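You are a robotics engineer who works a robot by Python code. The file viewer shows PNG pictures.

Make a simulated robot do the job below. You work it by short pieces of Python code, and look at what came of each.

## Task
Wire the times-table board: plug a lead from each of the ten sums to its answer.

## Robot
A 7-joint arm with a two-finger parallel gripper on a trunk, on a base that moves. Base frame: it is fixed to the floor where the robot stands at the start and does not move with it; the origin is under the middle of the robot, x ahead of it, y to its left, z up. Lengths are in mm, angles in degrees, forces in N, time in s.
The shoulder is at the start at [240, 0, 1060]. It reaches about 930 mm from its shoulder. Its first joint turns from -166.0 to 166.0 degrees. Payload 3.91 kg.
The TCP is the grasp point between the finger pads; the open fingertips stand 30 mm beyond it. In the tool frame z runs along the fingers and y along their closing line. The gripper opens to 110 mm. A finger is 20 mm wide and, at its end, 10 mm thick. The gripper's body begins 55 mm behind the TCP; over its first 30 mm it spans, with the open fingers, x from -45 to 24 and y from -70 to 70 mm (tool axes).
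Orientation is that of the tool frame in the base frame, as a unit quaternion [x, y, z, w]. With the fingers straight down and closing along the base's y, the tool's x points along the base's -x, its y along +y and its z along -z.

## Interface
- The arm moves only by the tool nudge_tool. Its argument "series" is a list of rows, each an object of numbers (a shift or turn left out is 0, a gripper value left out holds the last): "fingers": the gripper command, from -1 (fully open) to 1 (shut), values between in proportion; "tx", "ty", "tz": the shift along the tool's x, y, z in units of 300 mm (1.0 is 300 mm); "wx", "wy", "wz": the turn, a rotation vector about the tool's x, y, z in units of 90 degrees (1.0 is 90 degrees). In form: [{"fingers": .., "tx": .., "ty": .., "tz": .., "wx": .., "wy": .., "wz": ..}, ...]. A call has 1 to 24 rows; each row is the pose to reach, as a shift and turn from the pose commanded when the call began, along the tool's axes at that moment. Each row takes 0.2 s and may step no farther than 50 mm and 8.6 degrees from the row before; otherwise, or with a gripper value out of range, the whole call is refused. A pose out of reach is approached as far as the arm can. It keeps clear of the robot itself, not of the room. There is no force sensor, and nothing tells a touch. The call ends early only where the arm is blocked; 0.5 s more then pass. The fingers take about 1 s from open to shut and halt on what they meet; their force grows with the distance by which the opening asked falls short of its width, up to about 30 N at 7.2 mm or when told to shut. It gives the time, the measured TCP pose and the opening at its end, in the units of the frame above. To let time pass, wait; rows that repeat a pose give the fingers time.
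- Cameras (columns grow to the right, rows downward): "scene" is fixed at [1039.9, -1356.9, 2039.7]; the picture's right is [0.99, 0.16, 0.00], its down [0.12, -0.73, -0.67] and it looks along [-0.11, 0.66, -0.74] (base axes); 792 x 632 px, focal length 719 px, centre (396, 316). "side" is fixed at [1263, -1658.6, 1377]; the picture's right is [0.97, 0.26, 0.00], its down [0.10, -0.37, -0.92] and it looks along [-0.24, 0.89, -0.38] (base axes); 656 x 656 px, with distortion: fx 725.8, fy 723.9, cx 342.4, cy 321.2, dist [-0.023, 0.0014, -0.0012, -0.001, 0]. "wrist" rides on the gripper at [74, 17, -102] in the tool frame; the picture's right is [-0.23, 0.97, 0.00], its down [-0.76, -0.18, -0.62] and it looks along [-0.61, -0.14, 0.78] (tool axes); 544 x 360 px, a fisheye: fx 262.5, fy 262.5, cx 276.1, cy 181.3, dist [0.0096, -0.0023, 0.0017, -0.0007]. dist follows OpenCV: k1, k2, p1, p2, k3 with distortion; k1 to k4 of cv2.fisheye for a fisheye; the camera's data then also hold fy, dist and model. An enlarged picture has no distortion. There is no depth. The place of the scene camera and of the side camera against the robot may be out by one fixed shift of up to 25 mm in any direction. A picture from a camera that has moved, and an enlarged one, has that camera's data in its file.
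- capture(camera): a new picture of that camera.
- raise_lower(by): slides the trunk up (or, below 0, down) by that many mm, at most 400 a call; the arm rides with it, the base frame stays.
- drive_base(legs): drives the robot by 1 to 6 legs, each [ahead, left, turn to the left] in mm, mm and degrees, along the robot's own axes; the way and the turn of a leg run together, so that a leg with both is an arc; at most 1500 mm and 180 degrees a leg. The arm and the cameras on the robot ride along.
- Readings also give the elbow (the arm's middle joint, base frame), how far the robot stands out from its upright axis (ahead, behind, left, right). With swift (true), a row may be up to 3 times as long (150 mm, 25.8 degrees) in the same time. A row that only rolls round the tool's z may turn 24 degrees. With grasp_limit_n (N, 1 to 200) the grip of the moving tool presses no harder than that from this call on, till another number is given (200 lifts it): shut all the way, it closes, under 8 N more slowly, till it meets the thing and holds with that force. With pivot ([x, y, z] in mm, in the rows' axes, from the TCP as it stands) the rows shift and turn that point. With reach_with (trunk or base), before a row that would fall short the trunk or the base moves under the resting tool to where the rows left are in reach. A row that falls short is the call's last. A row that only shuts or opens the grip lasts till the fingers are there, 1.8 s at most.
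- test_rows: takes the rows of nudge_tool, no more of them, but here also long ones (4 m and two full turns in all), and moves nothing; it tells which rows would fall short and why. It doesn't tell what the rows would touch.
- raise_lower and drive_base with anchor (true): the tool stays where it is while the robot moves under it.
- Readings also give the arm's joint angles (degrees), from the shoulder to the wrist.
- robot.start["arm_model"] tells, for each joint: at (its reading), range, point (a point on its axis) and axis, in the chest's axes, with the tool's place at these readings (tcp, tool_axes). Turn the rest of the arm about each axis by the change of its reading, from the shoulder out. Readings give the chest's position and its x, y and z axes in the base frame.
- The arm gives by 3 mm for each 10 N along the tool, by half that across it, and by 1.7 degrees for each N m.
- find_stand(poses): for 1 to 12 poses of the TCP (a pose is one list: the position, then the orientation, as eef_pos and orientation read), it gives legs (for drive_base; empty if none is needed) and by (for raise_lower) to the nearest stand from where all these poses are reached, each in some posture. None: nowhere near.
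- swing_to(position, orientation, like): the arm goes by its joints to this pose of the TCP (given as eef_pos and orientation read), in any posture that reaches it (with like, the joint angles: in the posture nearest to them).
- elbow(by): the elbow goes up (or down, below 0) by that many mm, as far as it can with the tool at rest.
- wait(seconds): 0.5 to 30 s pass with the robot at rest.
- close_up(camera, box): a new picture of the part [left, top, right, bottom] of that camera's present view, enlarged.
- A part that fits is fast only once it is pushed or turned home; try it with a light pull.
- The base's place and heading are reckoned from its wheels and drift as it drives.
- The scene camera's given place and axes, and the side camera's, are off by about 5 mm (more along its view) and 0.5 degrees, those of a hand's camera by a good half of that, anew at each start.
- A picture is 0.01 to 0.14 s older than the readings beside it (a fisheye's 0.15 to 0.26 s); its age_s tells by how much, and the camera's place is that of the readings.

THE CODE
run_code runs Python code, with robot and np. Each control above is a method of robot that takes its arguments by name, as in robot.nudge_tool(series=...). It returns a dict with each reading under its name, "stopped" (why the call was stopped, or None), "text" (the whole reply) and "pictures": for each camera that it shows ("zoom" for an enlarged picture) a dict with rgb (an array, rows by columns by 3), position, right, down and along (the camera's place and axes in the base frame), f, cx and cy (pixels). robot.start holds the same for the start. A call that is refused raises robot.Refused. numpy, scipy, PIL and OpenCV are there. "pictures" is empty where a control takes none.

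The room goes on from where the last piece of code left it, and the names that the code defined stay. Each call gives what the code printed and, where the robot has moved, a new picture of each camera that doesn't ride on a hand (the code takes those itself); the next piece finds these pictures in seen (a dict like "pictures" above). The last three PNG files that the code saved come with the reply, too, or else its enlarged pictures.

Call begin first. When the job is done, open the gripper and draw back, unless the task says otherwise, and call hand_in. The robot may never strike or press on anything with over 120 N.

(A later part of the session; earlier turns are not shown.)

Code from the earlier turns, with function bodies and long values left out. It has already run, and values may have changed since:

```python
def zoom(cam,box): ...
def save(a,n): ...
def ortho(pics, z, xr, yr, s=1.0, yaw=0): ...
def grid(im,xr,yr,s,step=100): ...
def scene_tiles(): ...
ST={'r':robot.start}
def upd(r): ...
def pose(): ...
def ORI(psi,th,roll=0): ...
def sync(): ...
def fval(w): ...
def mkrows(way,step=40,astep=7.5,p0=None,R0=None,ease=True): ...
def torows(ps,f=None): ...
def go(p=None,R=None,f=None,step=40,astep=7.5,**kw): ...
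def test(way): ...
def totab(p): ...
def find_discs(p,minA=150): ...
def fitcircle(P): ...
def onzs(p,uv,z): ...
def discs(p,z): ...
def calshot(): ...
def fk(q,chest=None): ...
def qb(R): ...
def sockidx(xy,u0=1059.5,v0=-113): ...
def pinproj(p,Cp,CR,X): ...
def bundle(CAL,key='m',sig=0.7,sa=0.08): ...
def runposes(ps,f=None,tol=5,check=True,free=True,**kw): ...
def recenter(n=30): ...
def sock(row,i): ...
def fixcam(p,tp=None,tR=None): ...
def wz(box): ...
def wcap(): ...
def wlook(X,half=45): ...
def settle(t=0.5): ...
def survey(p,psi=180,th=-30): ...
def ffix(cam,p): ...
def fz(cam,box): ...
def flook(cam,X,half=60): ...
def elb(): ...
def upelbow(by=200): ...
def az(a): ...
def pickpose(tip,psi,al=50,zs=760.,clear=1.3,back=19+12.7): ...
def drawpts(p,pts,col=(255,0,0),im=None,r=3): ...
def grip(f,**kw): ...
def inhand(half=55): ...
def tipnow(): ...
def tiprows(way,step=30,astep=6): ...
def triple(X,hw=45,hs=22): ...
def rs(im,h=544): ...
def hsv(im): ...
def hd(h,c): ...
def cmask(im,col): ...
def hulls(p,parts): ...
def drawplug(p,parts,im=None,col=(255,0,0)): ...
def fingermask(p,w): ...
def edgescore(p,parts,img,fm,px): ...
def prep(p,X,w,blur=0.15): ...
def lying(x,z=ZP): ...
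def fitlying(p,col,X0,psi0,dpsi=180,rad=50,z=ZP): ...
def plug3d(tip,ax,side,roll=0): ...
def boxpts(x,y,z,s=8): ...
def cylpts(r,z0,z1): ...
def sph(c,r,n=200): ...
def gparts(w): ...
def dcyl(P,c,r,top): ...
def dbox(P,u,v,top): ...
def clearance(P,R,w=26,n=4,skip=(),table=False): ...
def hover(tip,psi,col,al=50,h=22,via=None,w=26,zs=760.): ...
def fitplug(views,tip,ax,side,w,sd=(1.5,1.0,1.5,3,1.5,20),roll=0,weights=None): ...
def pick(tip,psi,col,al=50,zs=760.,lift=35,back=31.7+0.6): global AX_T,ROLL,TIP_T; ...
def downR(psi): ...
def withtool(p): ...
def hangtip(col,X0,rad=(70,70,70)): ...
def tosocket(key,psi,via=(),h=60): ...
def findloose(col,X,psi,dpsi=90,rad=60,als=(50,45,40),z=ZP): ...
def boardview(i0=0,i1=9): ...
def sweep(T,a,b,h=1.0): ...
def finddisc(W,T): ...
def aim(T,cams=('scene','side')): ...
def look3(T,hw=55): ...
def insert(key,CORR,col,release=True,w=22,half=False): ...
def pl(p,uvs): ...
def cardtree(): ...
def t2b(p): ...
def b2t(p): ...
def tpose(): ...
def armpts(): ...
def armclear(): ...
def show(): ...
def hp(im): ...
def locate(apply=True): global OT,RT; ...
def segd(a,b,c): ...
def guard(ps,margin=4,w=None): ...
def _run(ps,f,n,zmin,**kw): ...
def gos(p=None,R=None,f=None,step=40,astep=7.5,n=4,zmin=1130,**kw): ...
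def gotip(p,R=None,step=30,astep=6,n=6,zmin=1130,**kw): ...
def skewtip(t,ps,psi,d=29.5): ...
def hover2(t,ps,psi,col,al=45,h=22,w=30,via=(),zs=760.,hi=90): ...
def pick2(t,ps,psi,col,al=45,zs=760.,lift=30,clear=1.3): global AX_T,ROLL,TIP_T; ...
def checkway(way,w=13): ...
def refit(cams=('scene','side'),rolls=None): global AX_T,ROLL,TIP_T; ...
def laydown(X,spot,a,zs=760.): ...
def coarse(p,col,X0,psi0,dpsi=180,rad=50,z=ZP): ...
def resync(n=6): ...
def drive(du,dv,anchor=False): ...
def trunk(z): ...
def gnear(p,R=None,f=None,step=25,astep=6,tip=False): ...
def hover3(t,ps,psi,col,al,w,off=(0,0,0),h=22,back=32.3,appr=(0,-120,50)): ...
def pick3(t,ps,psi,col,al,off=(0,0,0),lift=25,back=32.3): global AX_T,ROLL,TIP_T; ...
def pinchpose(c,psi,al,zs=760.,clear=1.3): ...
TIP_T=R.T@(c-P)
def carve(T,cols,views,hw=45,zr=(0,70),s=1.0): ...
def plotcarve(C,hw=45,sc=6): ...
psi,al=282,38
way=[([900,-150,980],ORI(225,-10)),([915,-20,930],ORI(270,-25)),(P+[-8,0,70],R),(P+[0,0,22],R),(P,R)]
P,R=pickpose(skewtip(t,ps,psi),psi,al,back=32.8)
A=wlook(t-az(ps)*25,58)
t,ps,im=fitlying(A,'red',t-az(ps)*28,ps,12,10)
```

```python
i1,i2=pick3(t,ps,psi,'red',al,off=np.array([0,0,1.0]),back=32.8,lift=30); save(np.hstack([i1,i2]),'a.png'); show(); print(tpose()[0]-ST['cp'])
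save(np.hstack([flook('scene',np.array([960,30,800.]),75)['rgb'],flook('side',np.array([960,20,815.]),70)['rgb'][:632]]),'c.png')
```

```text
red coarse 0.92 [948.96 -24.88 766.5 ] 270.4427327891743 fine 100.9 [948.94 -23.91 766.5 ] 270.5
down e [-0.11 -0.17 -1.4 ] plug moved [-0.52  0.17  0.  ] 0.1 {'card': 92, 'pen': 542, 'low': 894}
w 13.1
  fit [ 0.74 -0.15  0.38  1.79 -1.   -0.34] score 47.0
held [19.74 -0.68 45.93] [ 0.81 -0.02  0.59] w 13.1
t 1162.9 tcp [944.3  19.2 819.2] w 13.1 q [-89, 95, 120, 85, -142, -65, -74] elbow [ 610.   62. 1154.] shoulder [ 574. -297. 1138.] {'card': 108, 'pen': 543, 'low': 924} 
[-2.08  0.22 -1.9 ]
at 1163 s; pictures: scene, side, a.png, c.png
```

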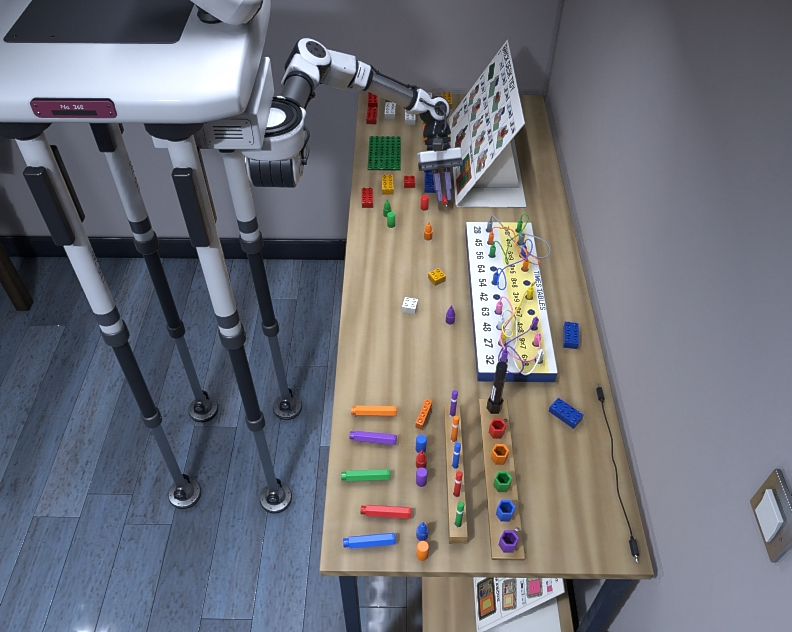

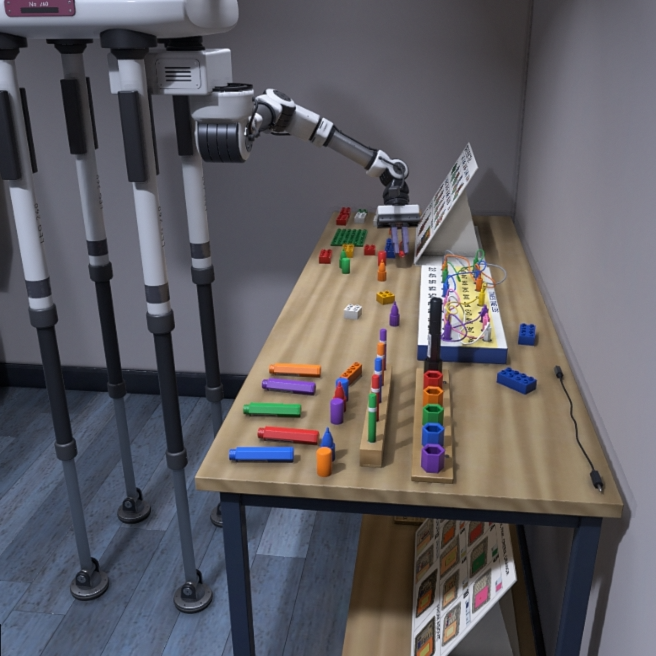

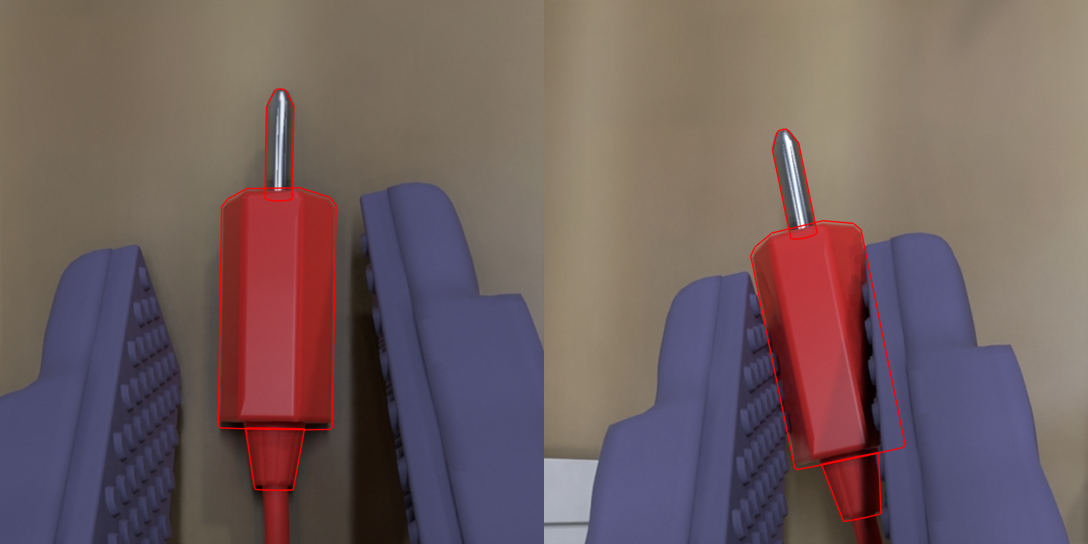

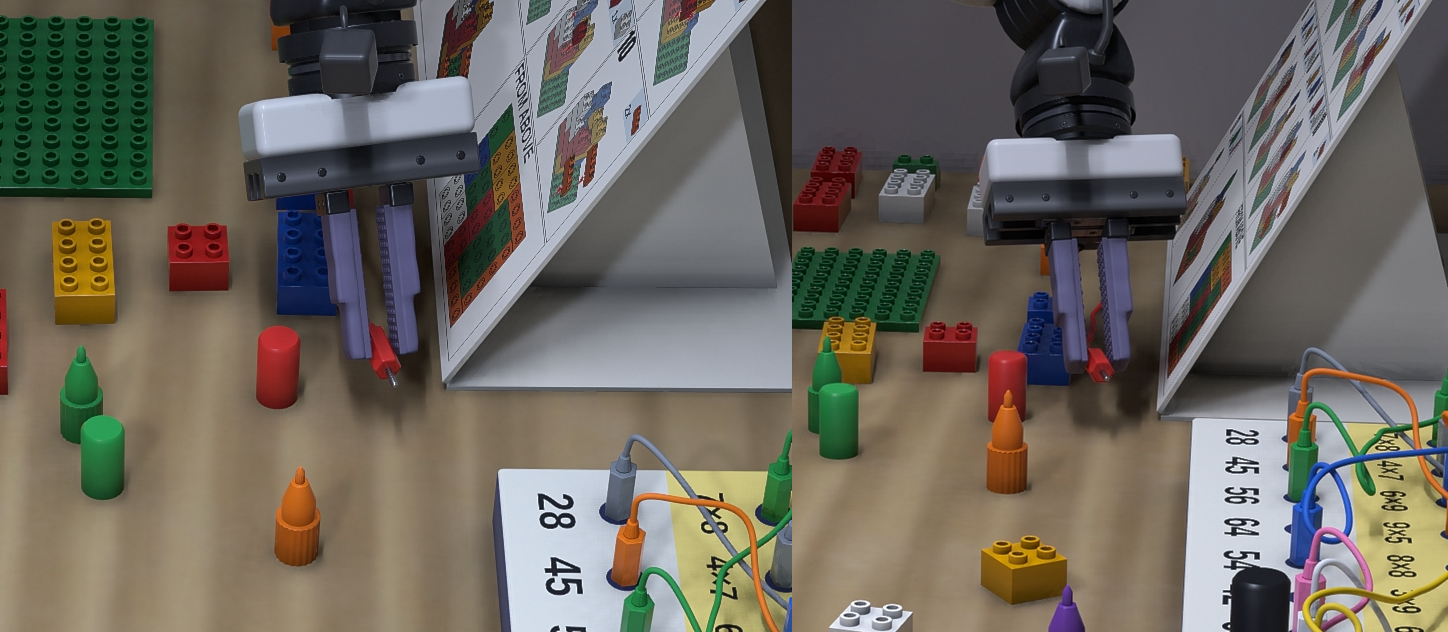

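```python
way=[([952,40,900],ORI(274,-25)),([953,110,1000],ORI(270,-5)),([953,140,1045],ORI(270,10)),([950,140,1125],ORI(270,14))]
checkway(way)
for p,r in way[:2]: gotip(p,r,step=18); show()
gotip(*way[2],step=8); settle(); show()
save(np.hstack([flook('scene',np.array([950,220,830.]),90)['rgb'],flook('side',np.array([950,200,850.]),80)['rgb'][:632]]),'c.png')
```

```text
[952  40 900] (22.9, 'fing', 'redcap') rear [948.  90. 910.]
[ 953  110 1000] (86.2, 'body', 'card') rear [ 952.  154. 1026.]
[ 953  140 1045] (145.2, 'fing', 'card') rear [ 952.  175. 1082.]
[ 950  140 1125] (168.9, 'fing', 'card') rear [ 949.  173. 1164.]
every row is in reach
t 1165.1 tcp [947.4  77.3 932. ] w 13.1 q [-89, 107, 112, 82, -136, -77, -73] elbow [ 613.   53. 1226.] shoulder [ 574. -298. 1133.] {'card': 157, 'pen': 540, 'low': 1061} 
t 1167.5 tcp [ 951.1  135.4 1042.9] w 13.1 q [-90, 109, 96, 80, -115, -89, -78] elbow [ 607.   43. 1254.] shoulder [ 574. -296. 1137.] {'card': 232, 'pen': 543, 'low': 1079} 
t 1170.3 tcp [ 951.5  151.2 1091.9] w 13.1 q [-91, 111, 89, 84, -101, -92, -83] elbow [ 601.   44. 1265.] shoulder [ 574. -297. 1136.] {'card': 269, 'pen': 542, 'low': 1078}
at 1170 s; pictures: scene, side, c.png
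```

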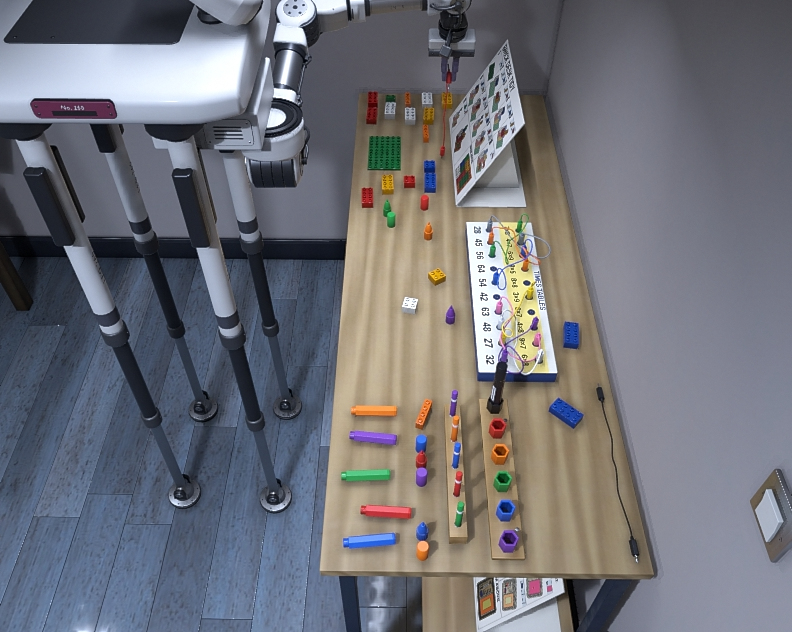

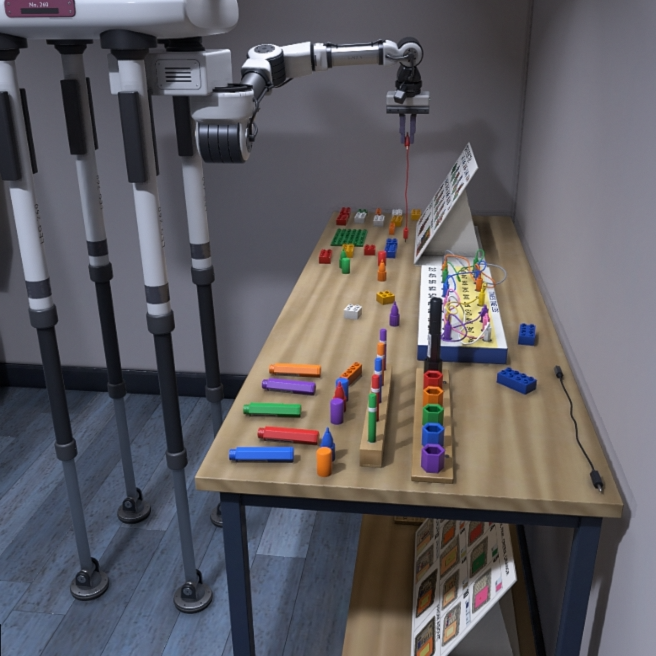

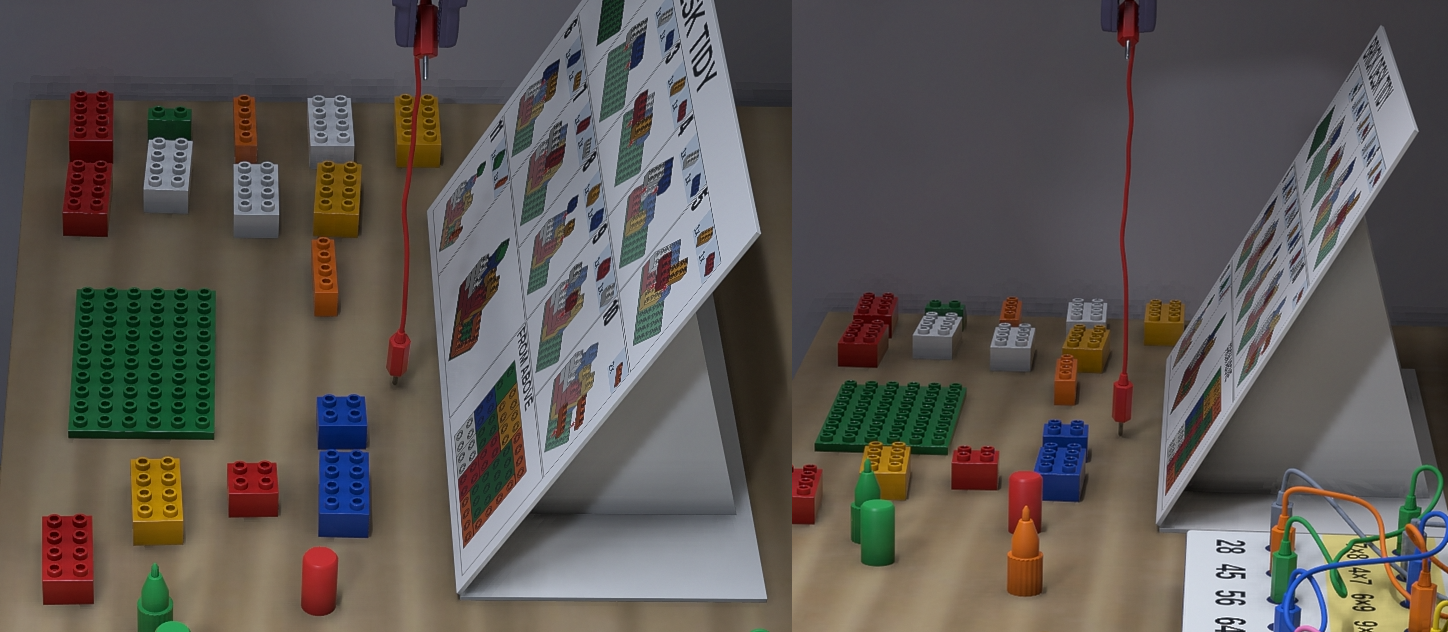

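```python
gotip(*way[3],step=10); gotip([945,120,1150],step=12); settle(1.5)
w2=[([900,-40,1150],ORI(235,16)),([880,-140,1150],ORI(170,16)),([840,-200,1150],ORI(120,16)),([805,-232,1135],ORI(88,16))]
checkway(w2)
for p,r in w2: gotip(p,r,step=12,astep=5); show()
settle(2)
X,im=hangtip('red',tipnow()+[0,-55,-284],(35,35,20)); save(im,'a.png')
```

```text
[ 900  -40 1150] (229.7, 'fing', 'card') rear [ 917.  -14. 1190.]
[ 880 -140 1150] (263.7, 'fing', 'card') rear [ 911. -145. 1190.]
[ 840 -200 1150] (315.8, 'fing', 'card') rear [ 856. -227. 1190.]
[ 805 -232 1135] (363.0, 'fing', 'orangecone') rear [ 805. -263. 1175.]
would fall short: row 4 (row 4: the arm would meet the robot's body; short by 25.0 mm and 155.0 degrees; another posture of the arm reaches the last pose; with reach_with the robot looks for a place from which the rows are in reach)
t 1180.2 tcp [ 902.7  -35.2 1199.3] w 13.1 q [-99, 109, 60, 114, -105, -104, -76] elbow [ 552.   35. 1270.] shoulder [ 575. -298. 1135.] {'card': 409, 'pen': 541, 'low': 1077} 
t 1185.2 tcp [ 885.2 -141.  1197.7] w 13.1 q [-97, 103, 51, 124, -117, -99, -27] elbow [ 561.   50. 1238.] shoulder [ 575. -298. 1136.] {'card': 445, 'pen': 541, 'low': 1078} 
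t 1188.5 tcp [ 844.1 -204.7 1198.8] w 13.1 q [-92, 99, 46, 128, -130, -101, 11] elbow [ 584.   56. 1216.] shoulder [ 575. -298. 1134.] {'card': 455, 'pen': 540, 'low': 1076} 
t 1191.4 tcp [ 804.6 -238.3 1182.9] w 13.1 q [-89, 97, 45, 132, -138, -103, 34] elbow [ 605.   60. 1202.] shoulder [ 575. -298. 1134.] {'card': 451, 'pen': 540, 'low': 1076} 
hang [ 820. -277.  846.] score 1.58 offset [  15.  -45. -289.]
at 1194 s; pictures: scene, side, a.png
```

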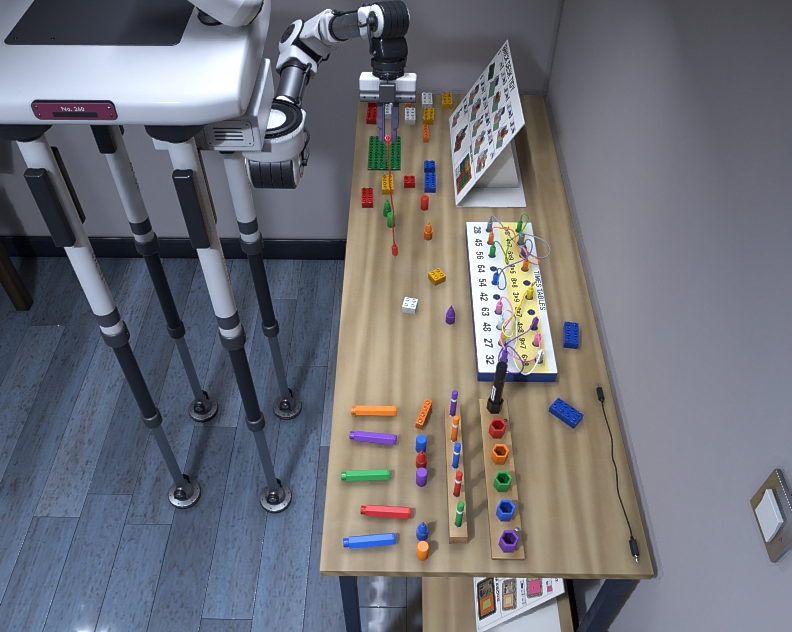

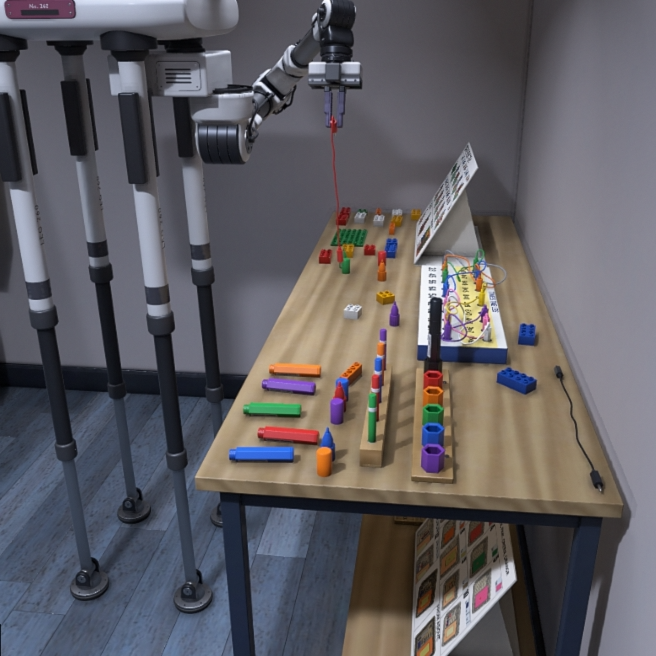

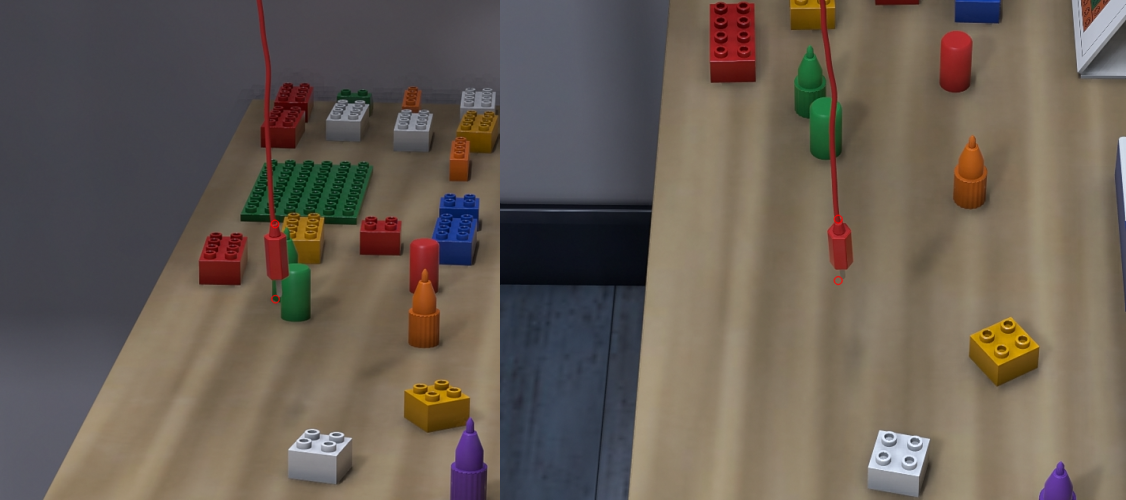

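```python
robot.wait(seconds=6)
Xs=[]
for k in range(4):
    Xk,im=hangtip('red',tipnow()+[0,-50,-287],(35,35,12)); Xs.append(Xk); robot.wait(seconds=0.55)
X=np.mean(Xs,0); print(X)
for psi in (150,160,170,180):
    R=downR(psi); print(psi,clearance(sock(0,3)-[0,0,14]-R@TIP_T,R,22,5))
laydown(X,(804,-290),0)
save(flook('scene',np.array([900,-290,800.]),130)['rgb'],'b.png')
```

```text
hang [ 810.   -278.25  842.  ] score 1.49 offset [   5.    -46.25 -293.  ]
hang [ 810.   -278.25  842.  ] score 1.49 offset [   5.    -46.25 -293.  ]
hang [ 810.   -278.25  842.  ] score 1.49 offset [   5.    -46.25 -293.  ]
hang [ 810.   -278.25  842.  ] score 1.49 offset [   5.    -46.25 -293.  ]
[ 810.   -278.25  842.  ]
150 [(2.9, 'fing', 'board'), (5.8, 'fing', 'plug02'), (19.4, 'fing', 'plug04'), (22.5, 'cam', 'orangecone'), (28.7, 'body', 'plug01')]
160 [(2.9, 'fing', 'board'), (9.4, 'fing', 'plug02'), (18.0, 'fing', 'plug04'), (38.8, 'cam', 'table'), (42.3, 'body', 'plug01')]
170 [(2.9, 'fing', 'board'), (12.2, 'fing', 'plug02'), (17.7, 'fing', 'plug04'), (25.9, 'cam', 'yellowbrick'), (38.8, 'cam', 'table')]
180 [(2.9, 'fing', 'board'), (15.8, 'fing', 'plug04'), (16.1, 'fing', 'plug02'), (16.2, 'cam', 'yellowbrick'), (38.8, 'cam', 'table')]
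laid; tip at [ 904.   -243.75  983.  ]
at 1213 s; pictures: scene, side, b.png
```

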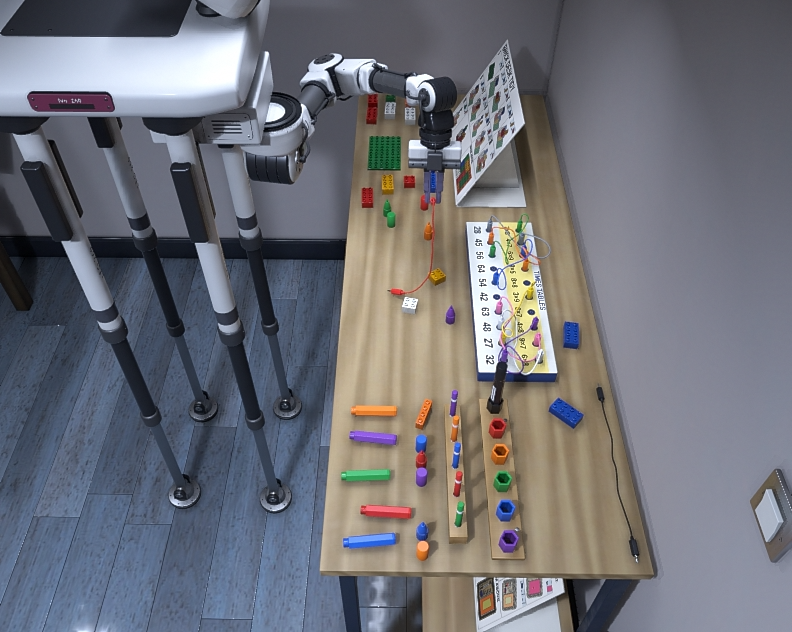

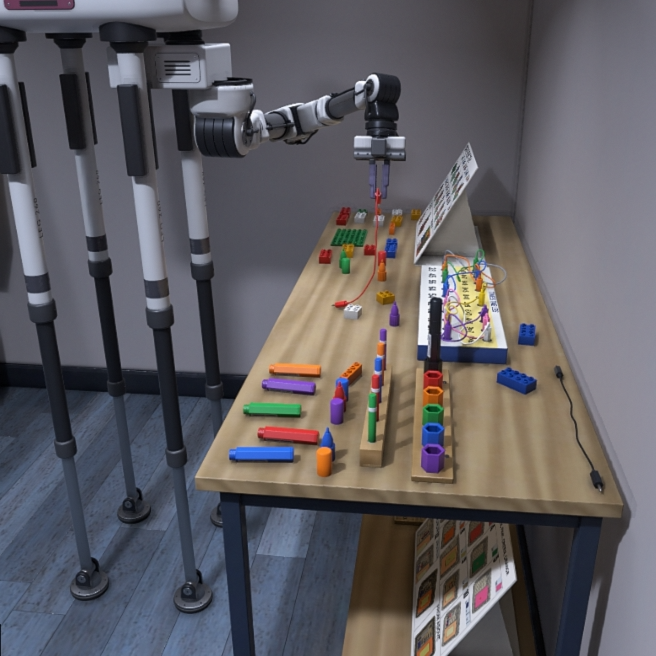

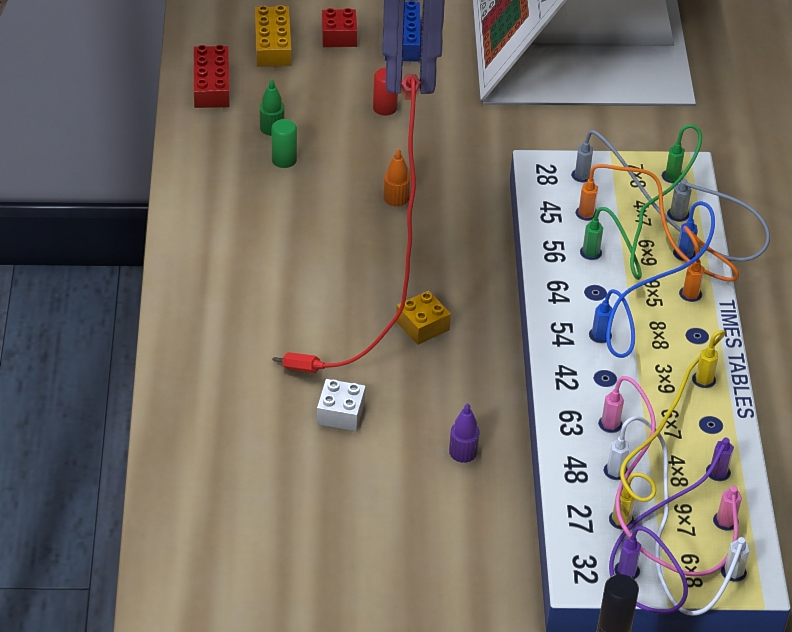

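```python
T=sock(0,3)
checkway([([980,-255,935],ORI(120,30)),(T+[0,0,70],downR(165))])
gotip([980,-255,935],ORI(120,30),step=20); gotip(T+[0,0,70],downR(165),step=20); settle()
save(boardview(1,6),'b.png'); resync()
gotip(T+[0,0,35],step=12); settle(); save(look3(T),'a.png'); print(ST['r']['width'])
```

```text
[ 980 -255  935] (137.3, 'fing', 'plug02') rear [ 991. -272.  982.]
[1061. -257.  866.] (53.9, 'fing', 'plug02') rear [1061. -257.  917.]
every row is in reach
recenter 6 [ 0.24 -0.02 -0.37] [ 0.06  0.02 -0.02] sd [0.82 0.3  0.95] [0.05 0.06 0.11]
13.0
at 1227 s; pictures: scene, side, b.png, a.png
```

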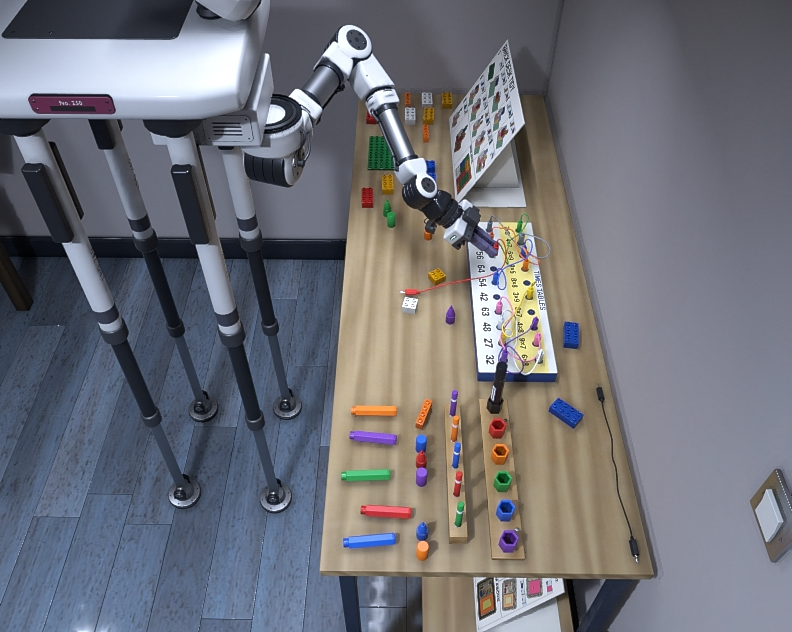

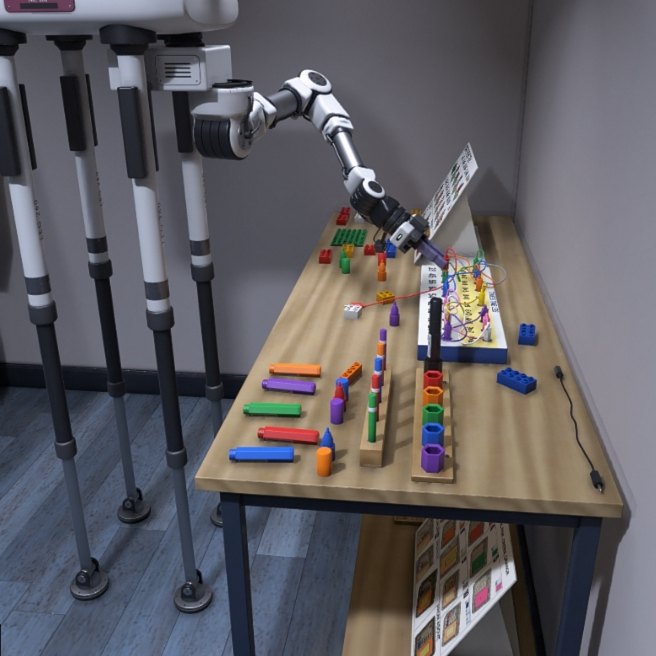

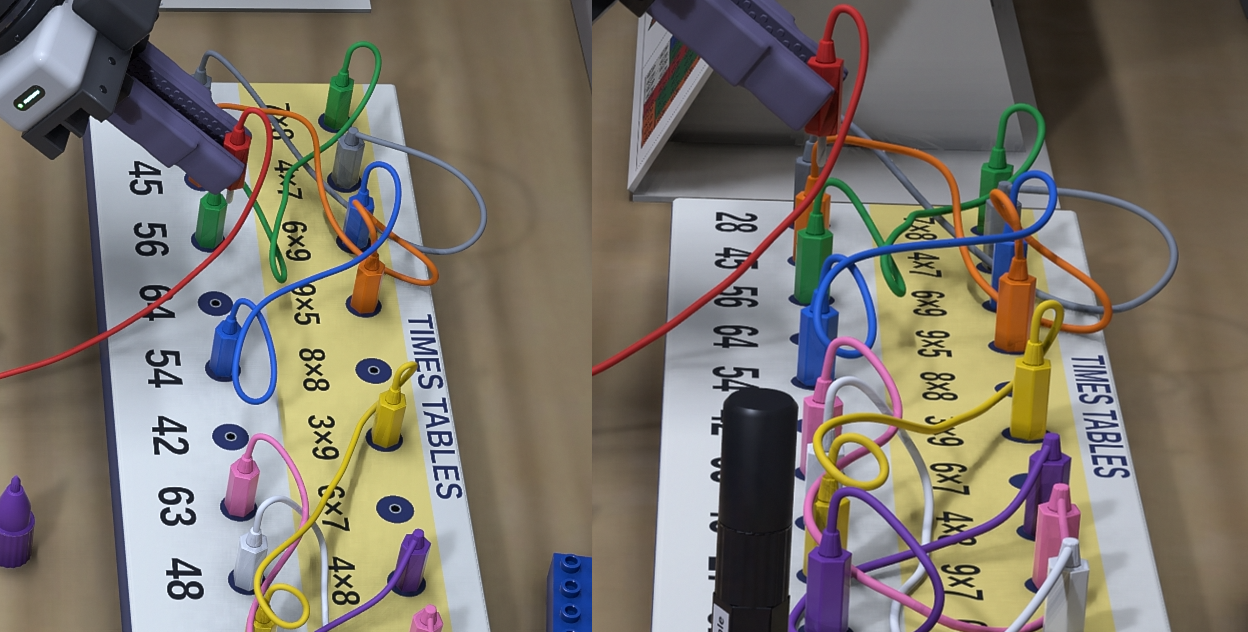

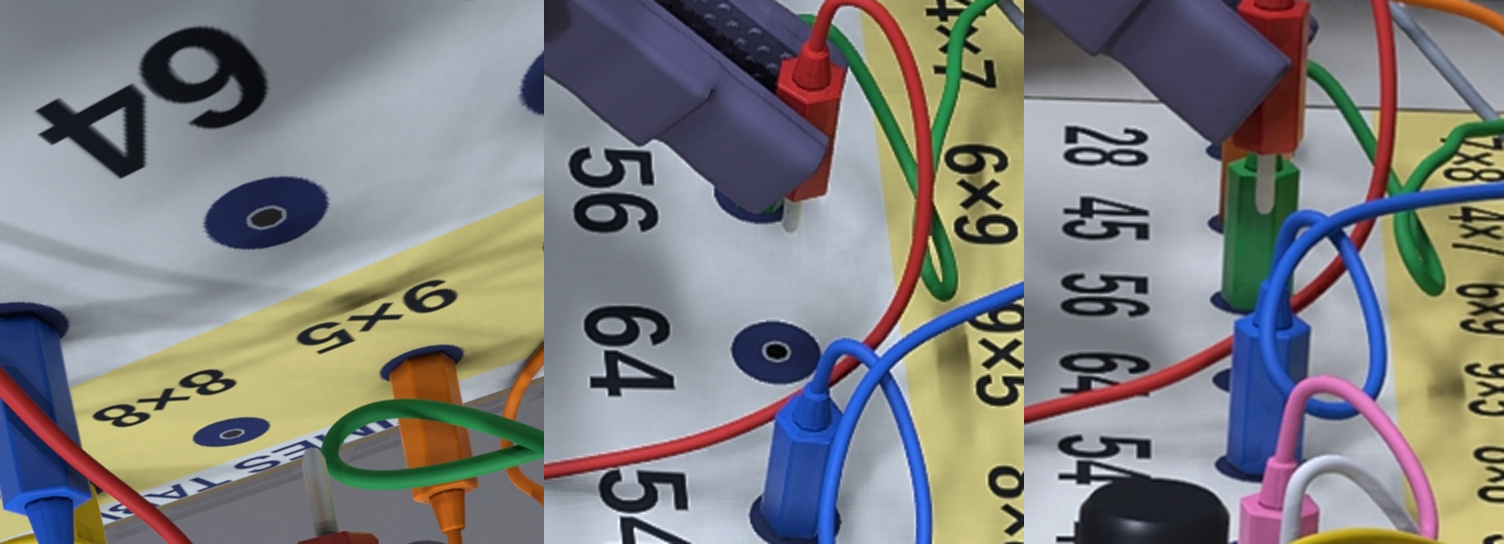

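```python
gotip(T+[0,0,6],step=10); CORR,im=aim(T); save(im,'a.png'); print(CORR); show()
save(flook('scene',np.array([900,-300,780.]),75)['rgb'],'b.png')
```

```text
fit [-0.17  0.56 -0.63  2.25 -0.16 -1.61] score 103.9
disc 0.76 [ 0.01 -0.49  0.51] tip-T [-1.61  0.43  6.71] pred [0. 0. 6.] axis [-0.04  0.   -1.  ]
[-1.61  0.43  0.71]
t 1228.7 tcp [1036.4 -251.5  846.6] w 13.0 q [-72, 98, 128, 131, 2, -40, -99] elbow [ 712.   33. 1172.] shoulder [ 574. -297. 1148.] {'card': 240, 'pen': 390, 'low': 909}
at 1229 s; pictures: scene, side, a.png, b.png
```

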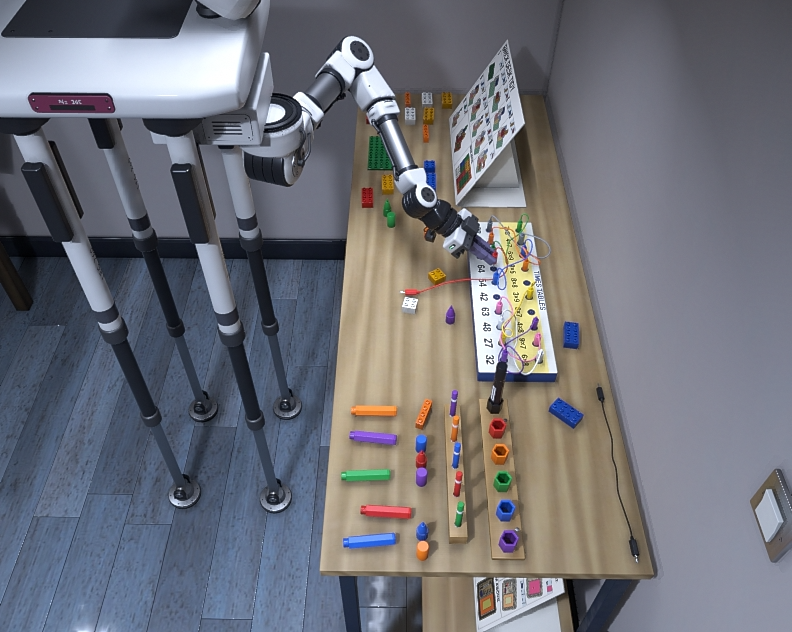

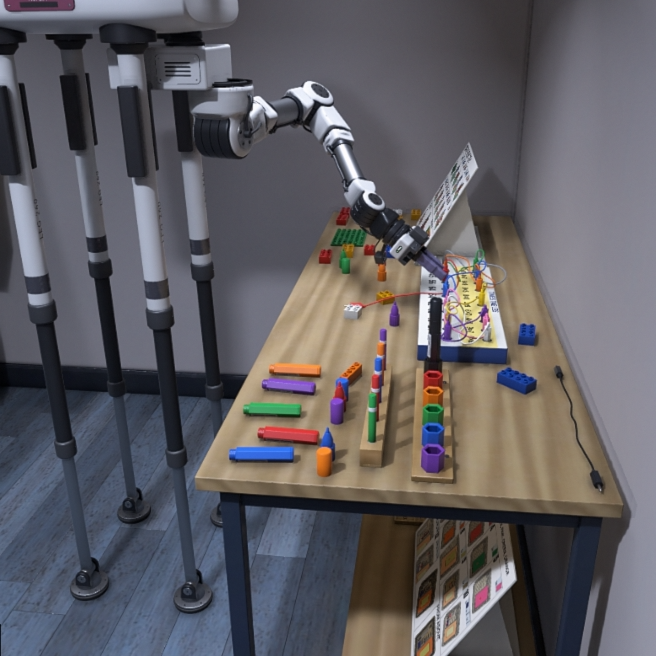

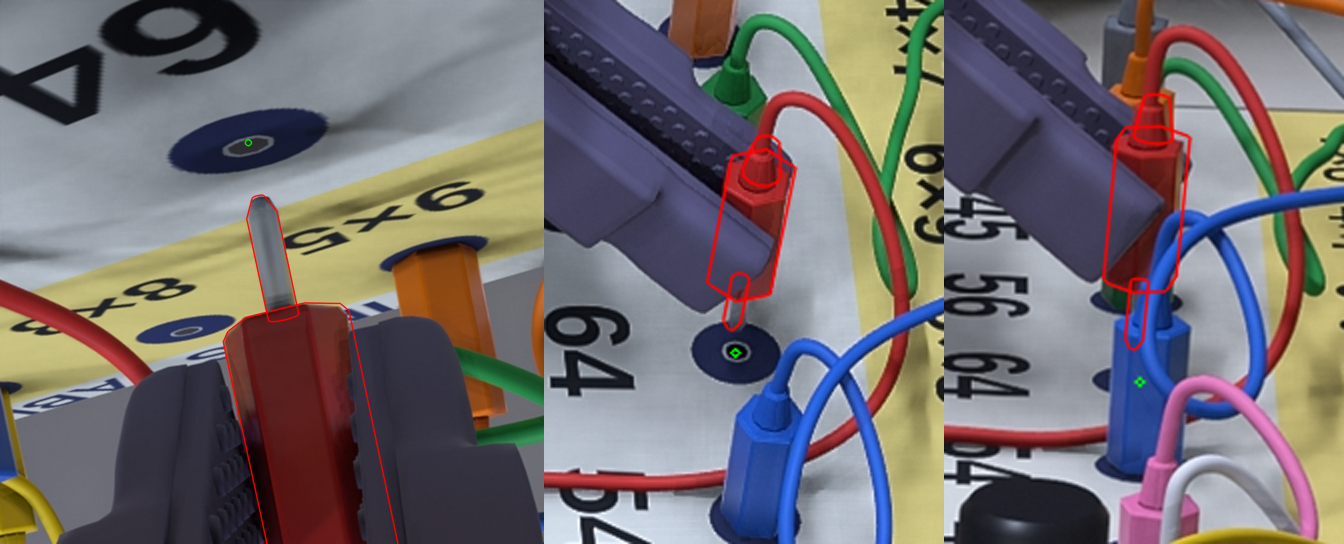

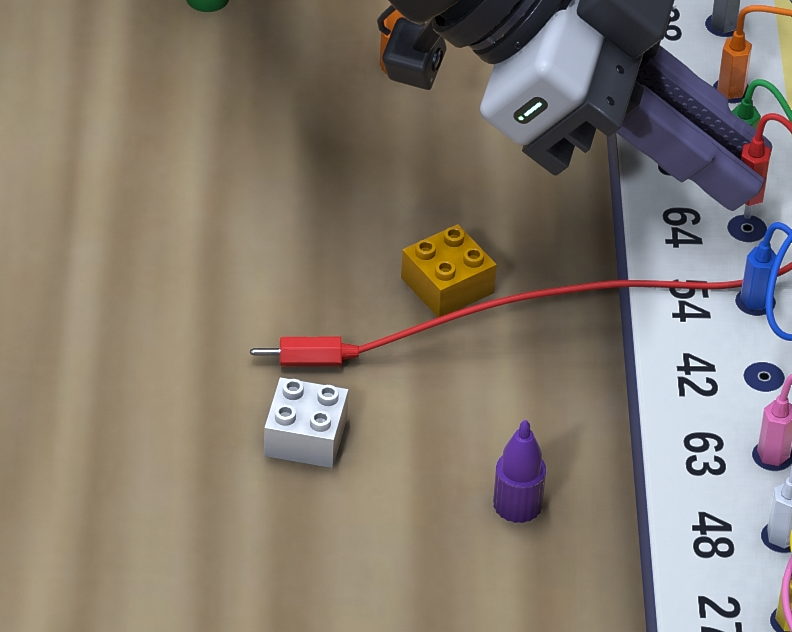

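```python
CORR=np.array([-1.4,0.4,0.6])
im=insert((0,3),CORR,'red',w=21); save(im,'a.png')
gos([960,-200,960],ORI(165,-5)); settle()
t,ps,im=findloose('red',(858,-308),178,40,40); save(im,'b.png'); show()
```

```text
insert (0, 3) [(-4, 0.5), (-10, 2.3), (-17, 3.9), (-19.5, 5.9), ('pull', -0.9, 'rose', 0.4)] w 13.0
red coarse 0.73 [ 832.55 -314.93  766.5 ] 189.0 fine 90.7 [ 831.73 -310.28  766.5 ] 181.0
   50 [(7.6, 'body', 'purplecone'), (7.7, 'fing', 'whitebrick'), (10.4, 'fing', 'yellowbrick')]
   45 [(7.0, 'fing', 'whitebrick'), (10.8, 'body', 'purplecone'), (14.3, 'fing', 'yellowbrick')]
   40 [(6.4, 'fing', 'whitebrick'), (15.8, 'body', 'purplecone'), (18.1, 'fing', 'yellowbrick')]
t 1244.7 tcp [ 961.1 -201.2  959.5] w 21.1 q [-72, 107, 99, 122, -103, -78, -31] elbow [ 713.   22. 1258.] shoulder [ 576. -297. 1157.] {'card': 248, 'pen': 431, 'low': 1099}
at 1245 s; pictures: scene, side, a.png, b.png
```

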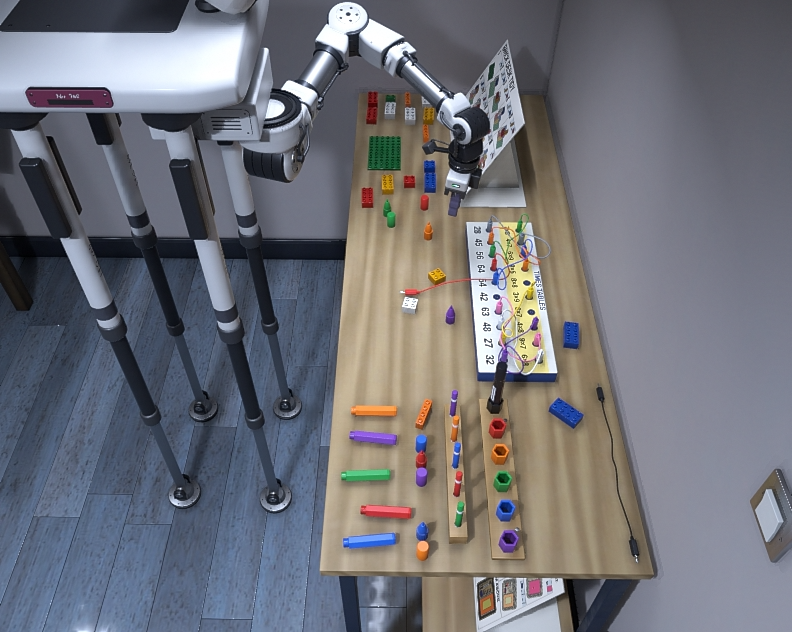

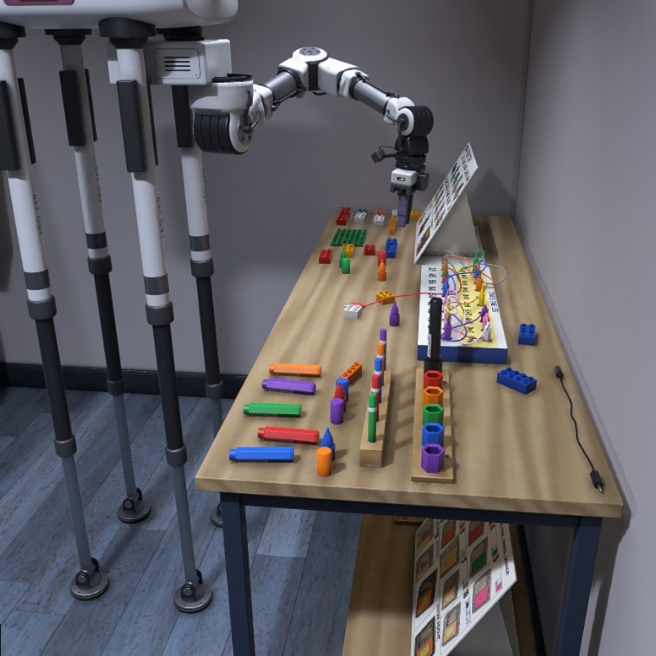

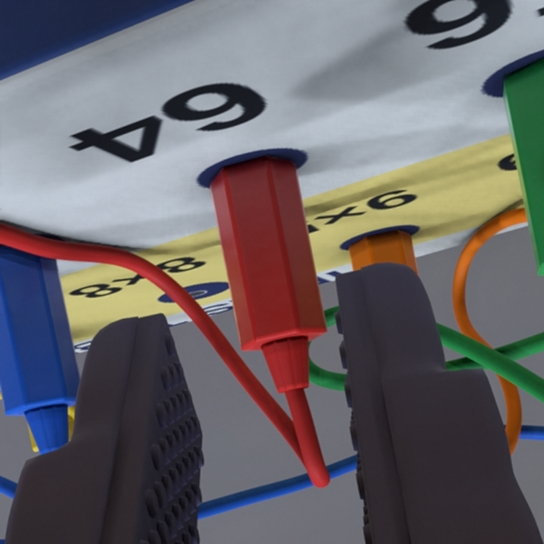

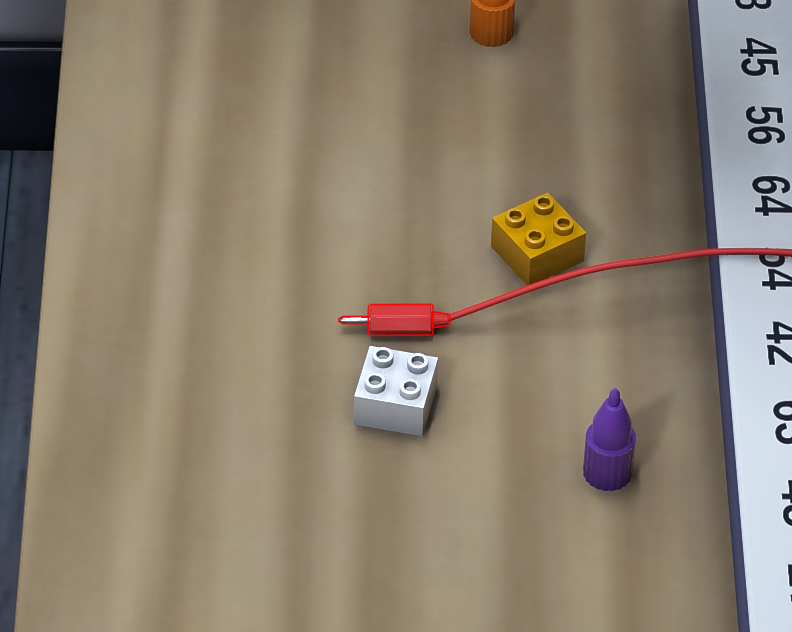

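```python
psi=184; al=43
t,ps,im=hover2(t,ps,psi,'red',al,w=25,via=[([900,-280,930],ORI(180,-20))]); save(im,'a.png')
save(np.hstack([flook('scene',np.array([900,-330,800.]),75)['rgb'],flook('side',np.array([900,-330,815.]),70)['rgb'][:632]]),'c.png')
```

```text
clear [(8.2, 'fing', 'whitebrick'), (14.0, 'body', 'purplecone'), (15.2, 'box', 'yellowbrick'), (16.1, 'fing', 'yellowbrick')]
red coarse 0.77 [ 830.93 -310.29  766.5 ] 180.99686767198995 fine 101.0 [ 831.86 -310.54  766.5 ] 181.2
t 1248.5 tcp [ 878.2 -308.6  812.2] w 24.8 q [-50, 90, 119, 108, -118, -86, -53] elbow [ 830.  -41. 1134.] shoulder [ 574. -296. 1152.] {'card': 213, 'pen': 274, 'low': 905}
at 1249 s; pictures: scene, side, a.png, c.png
```

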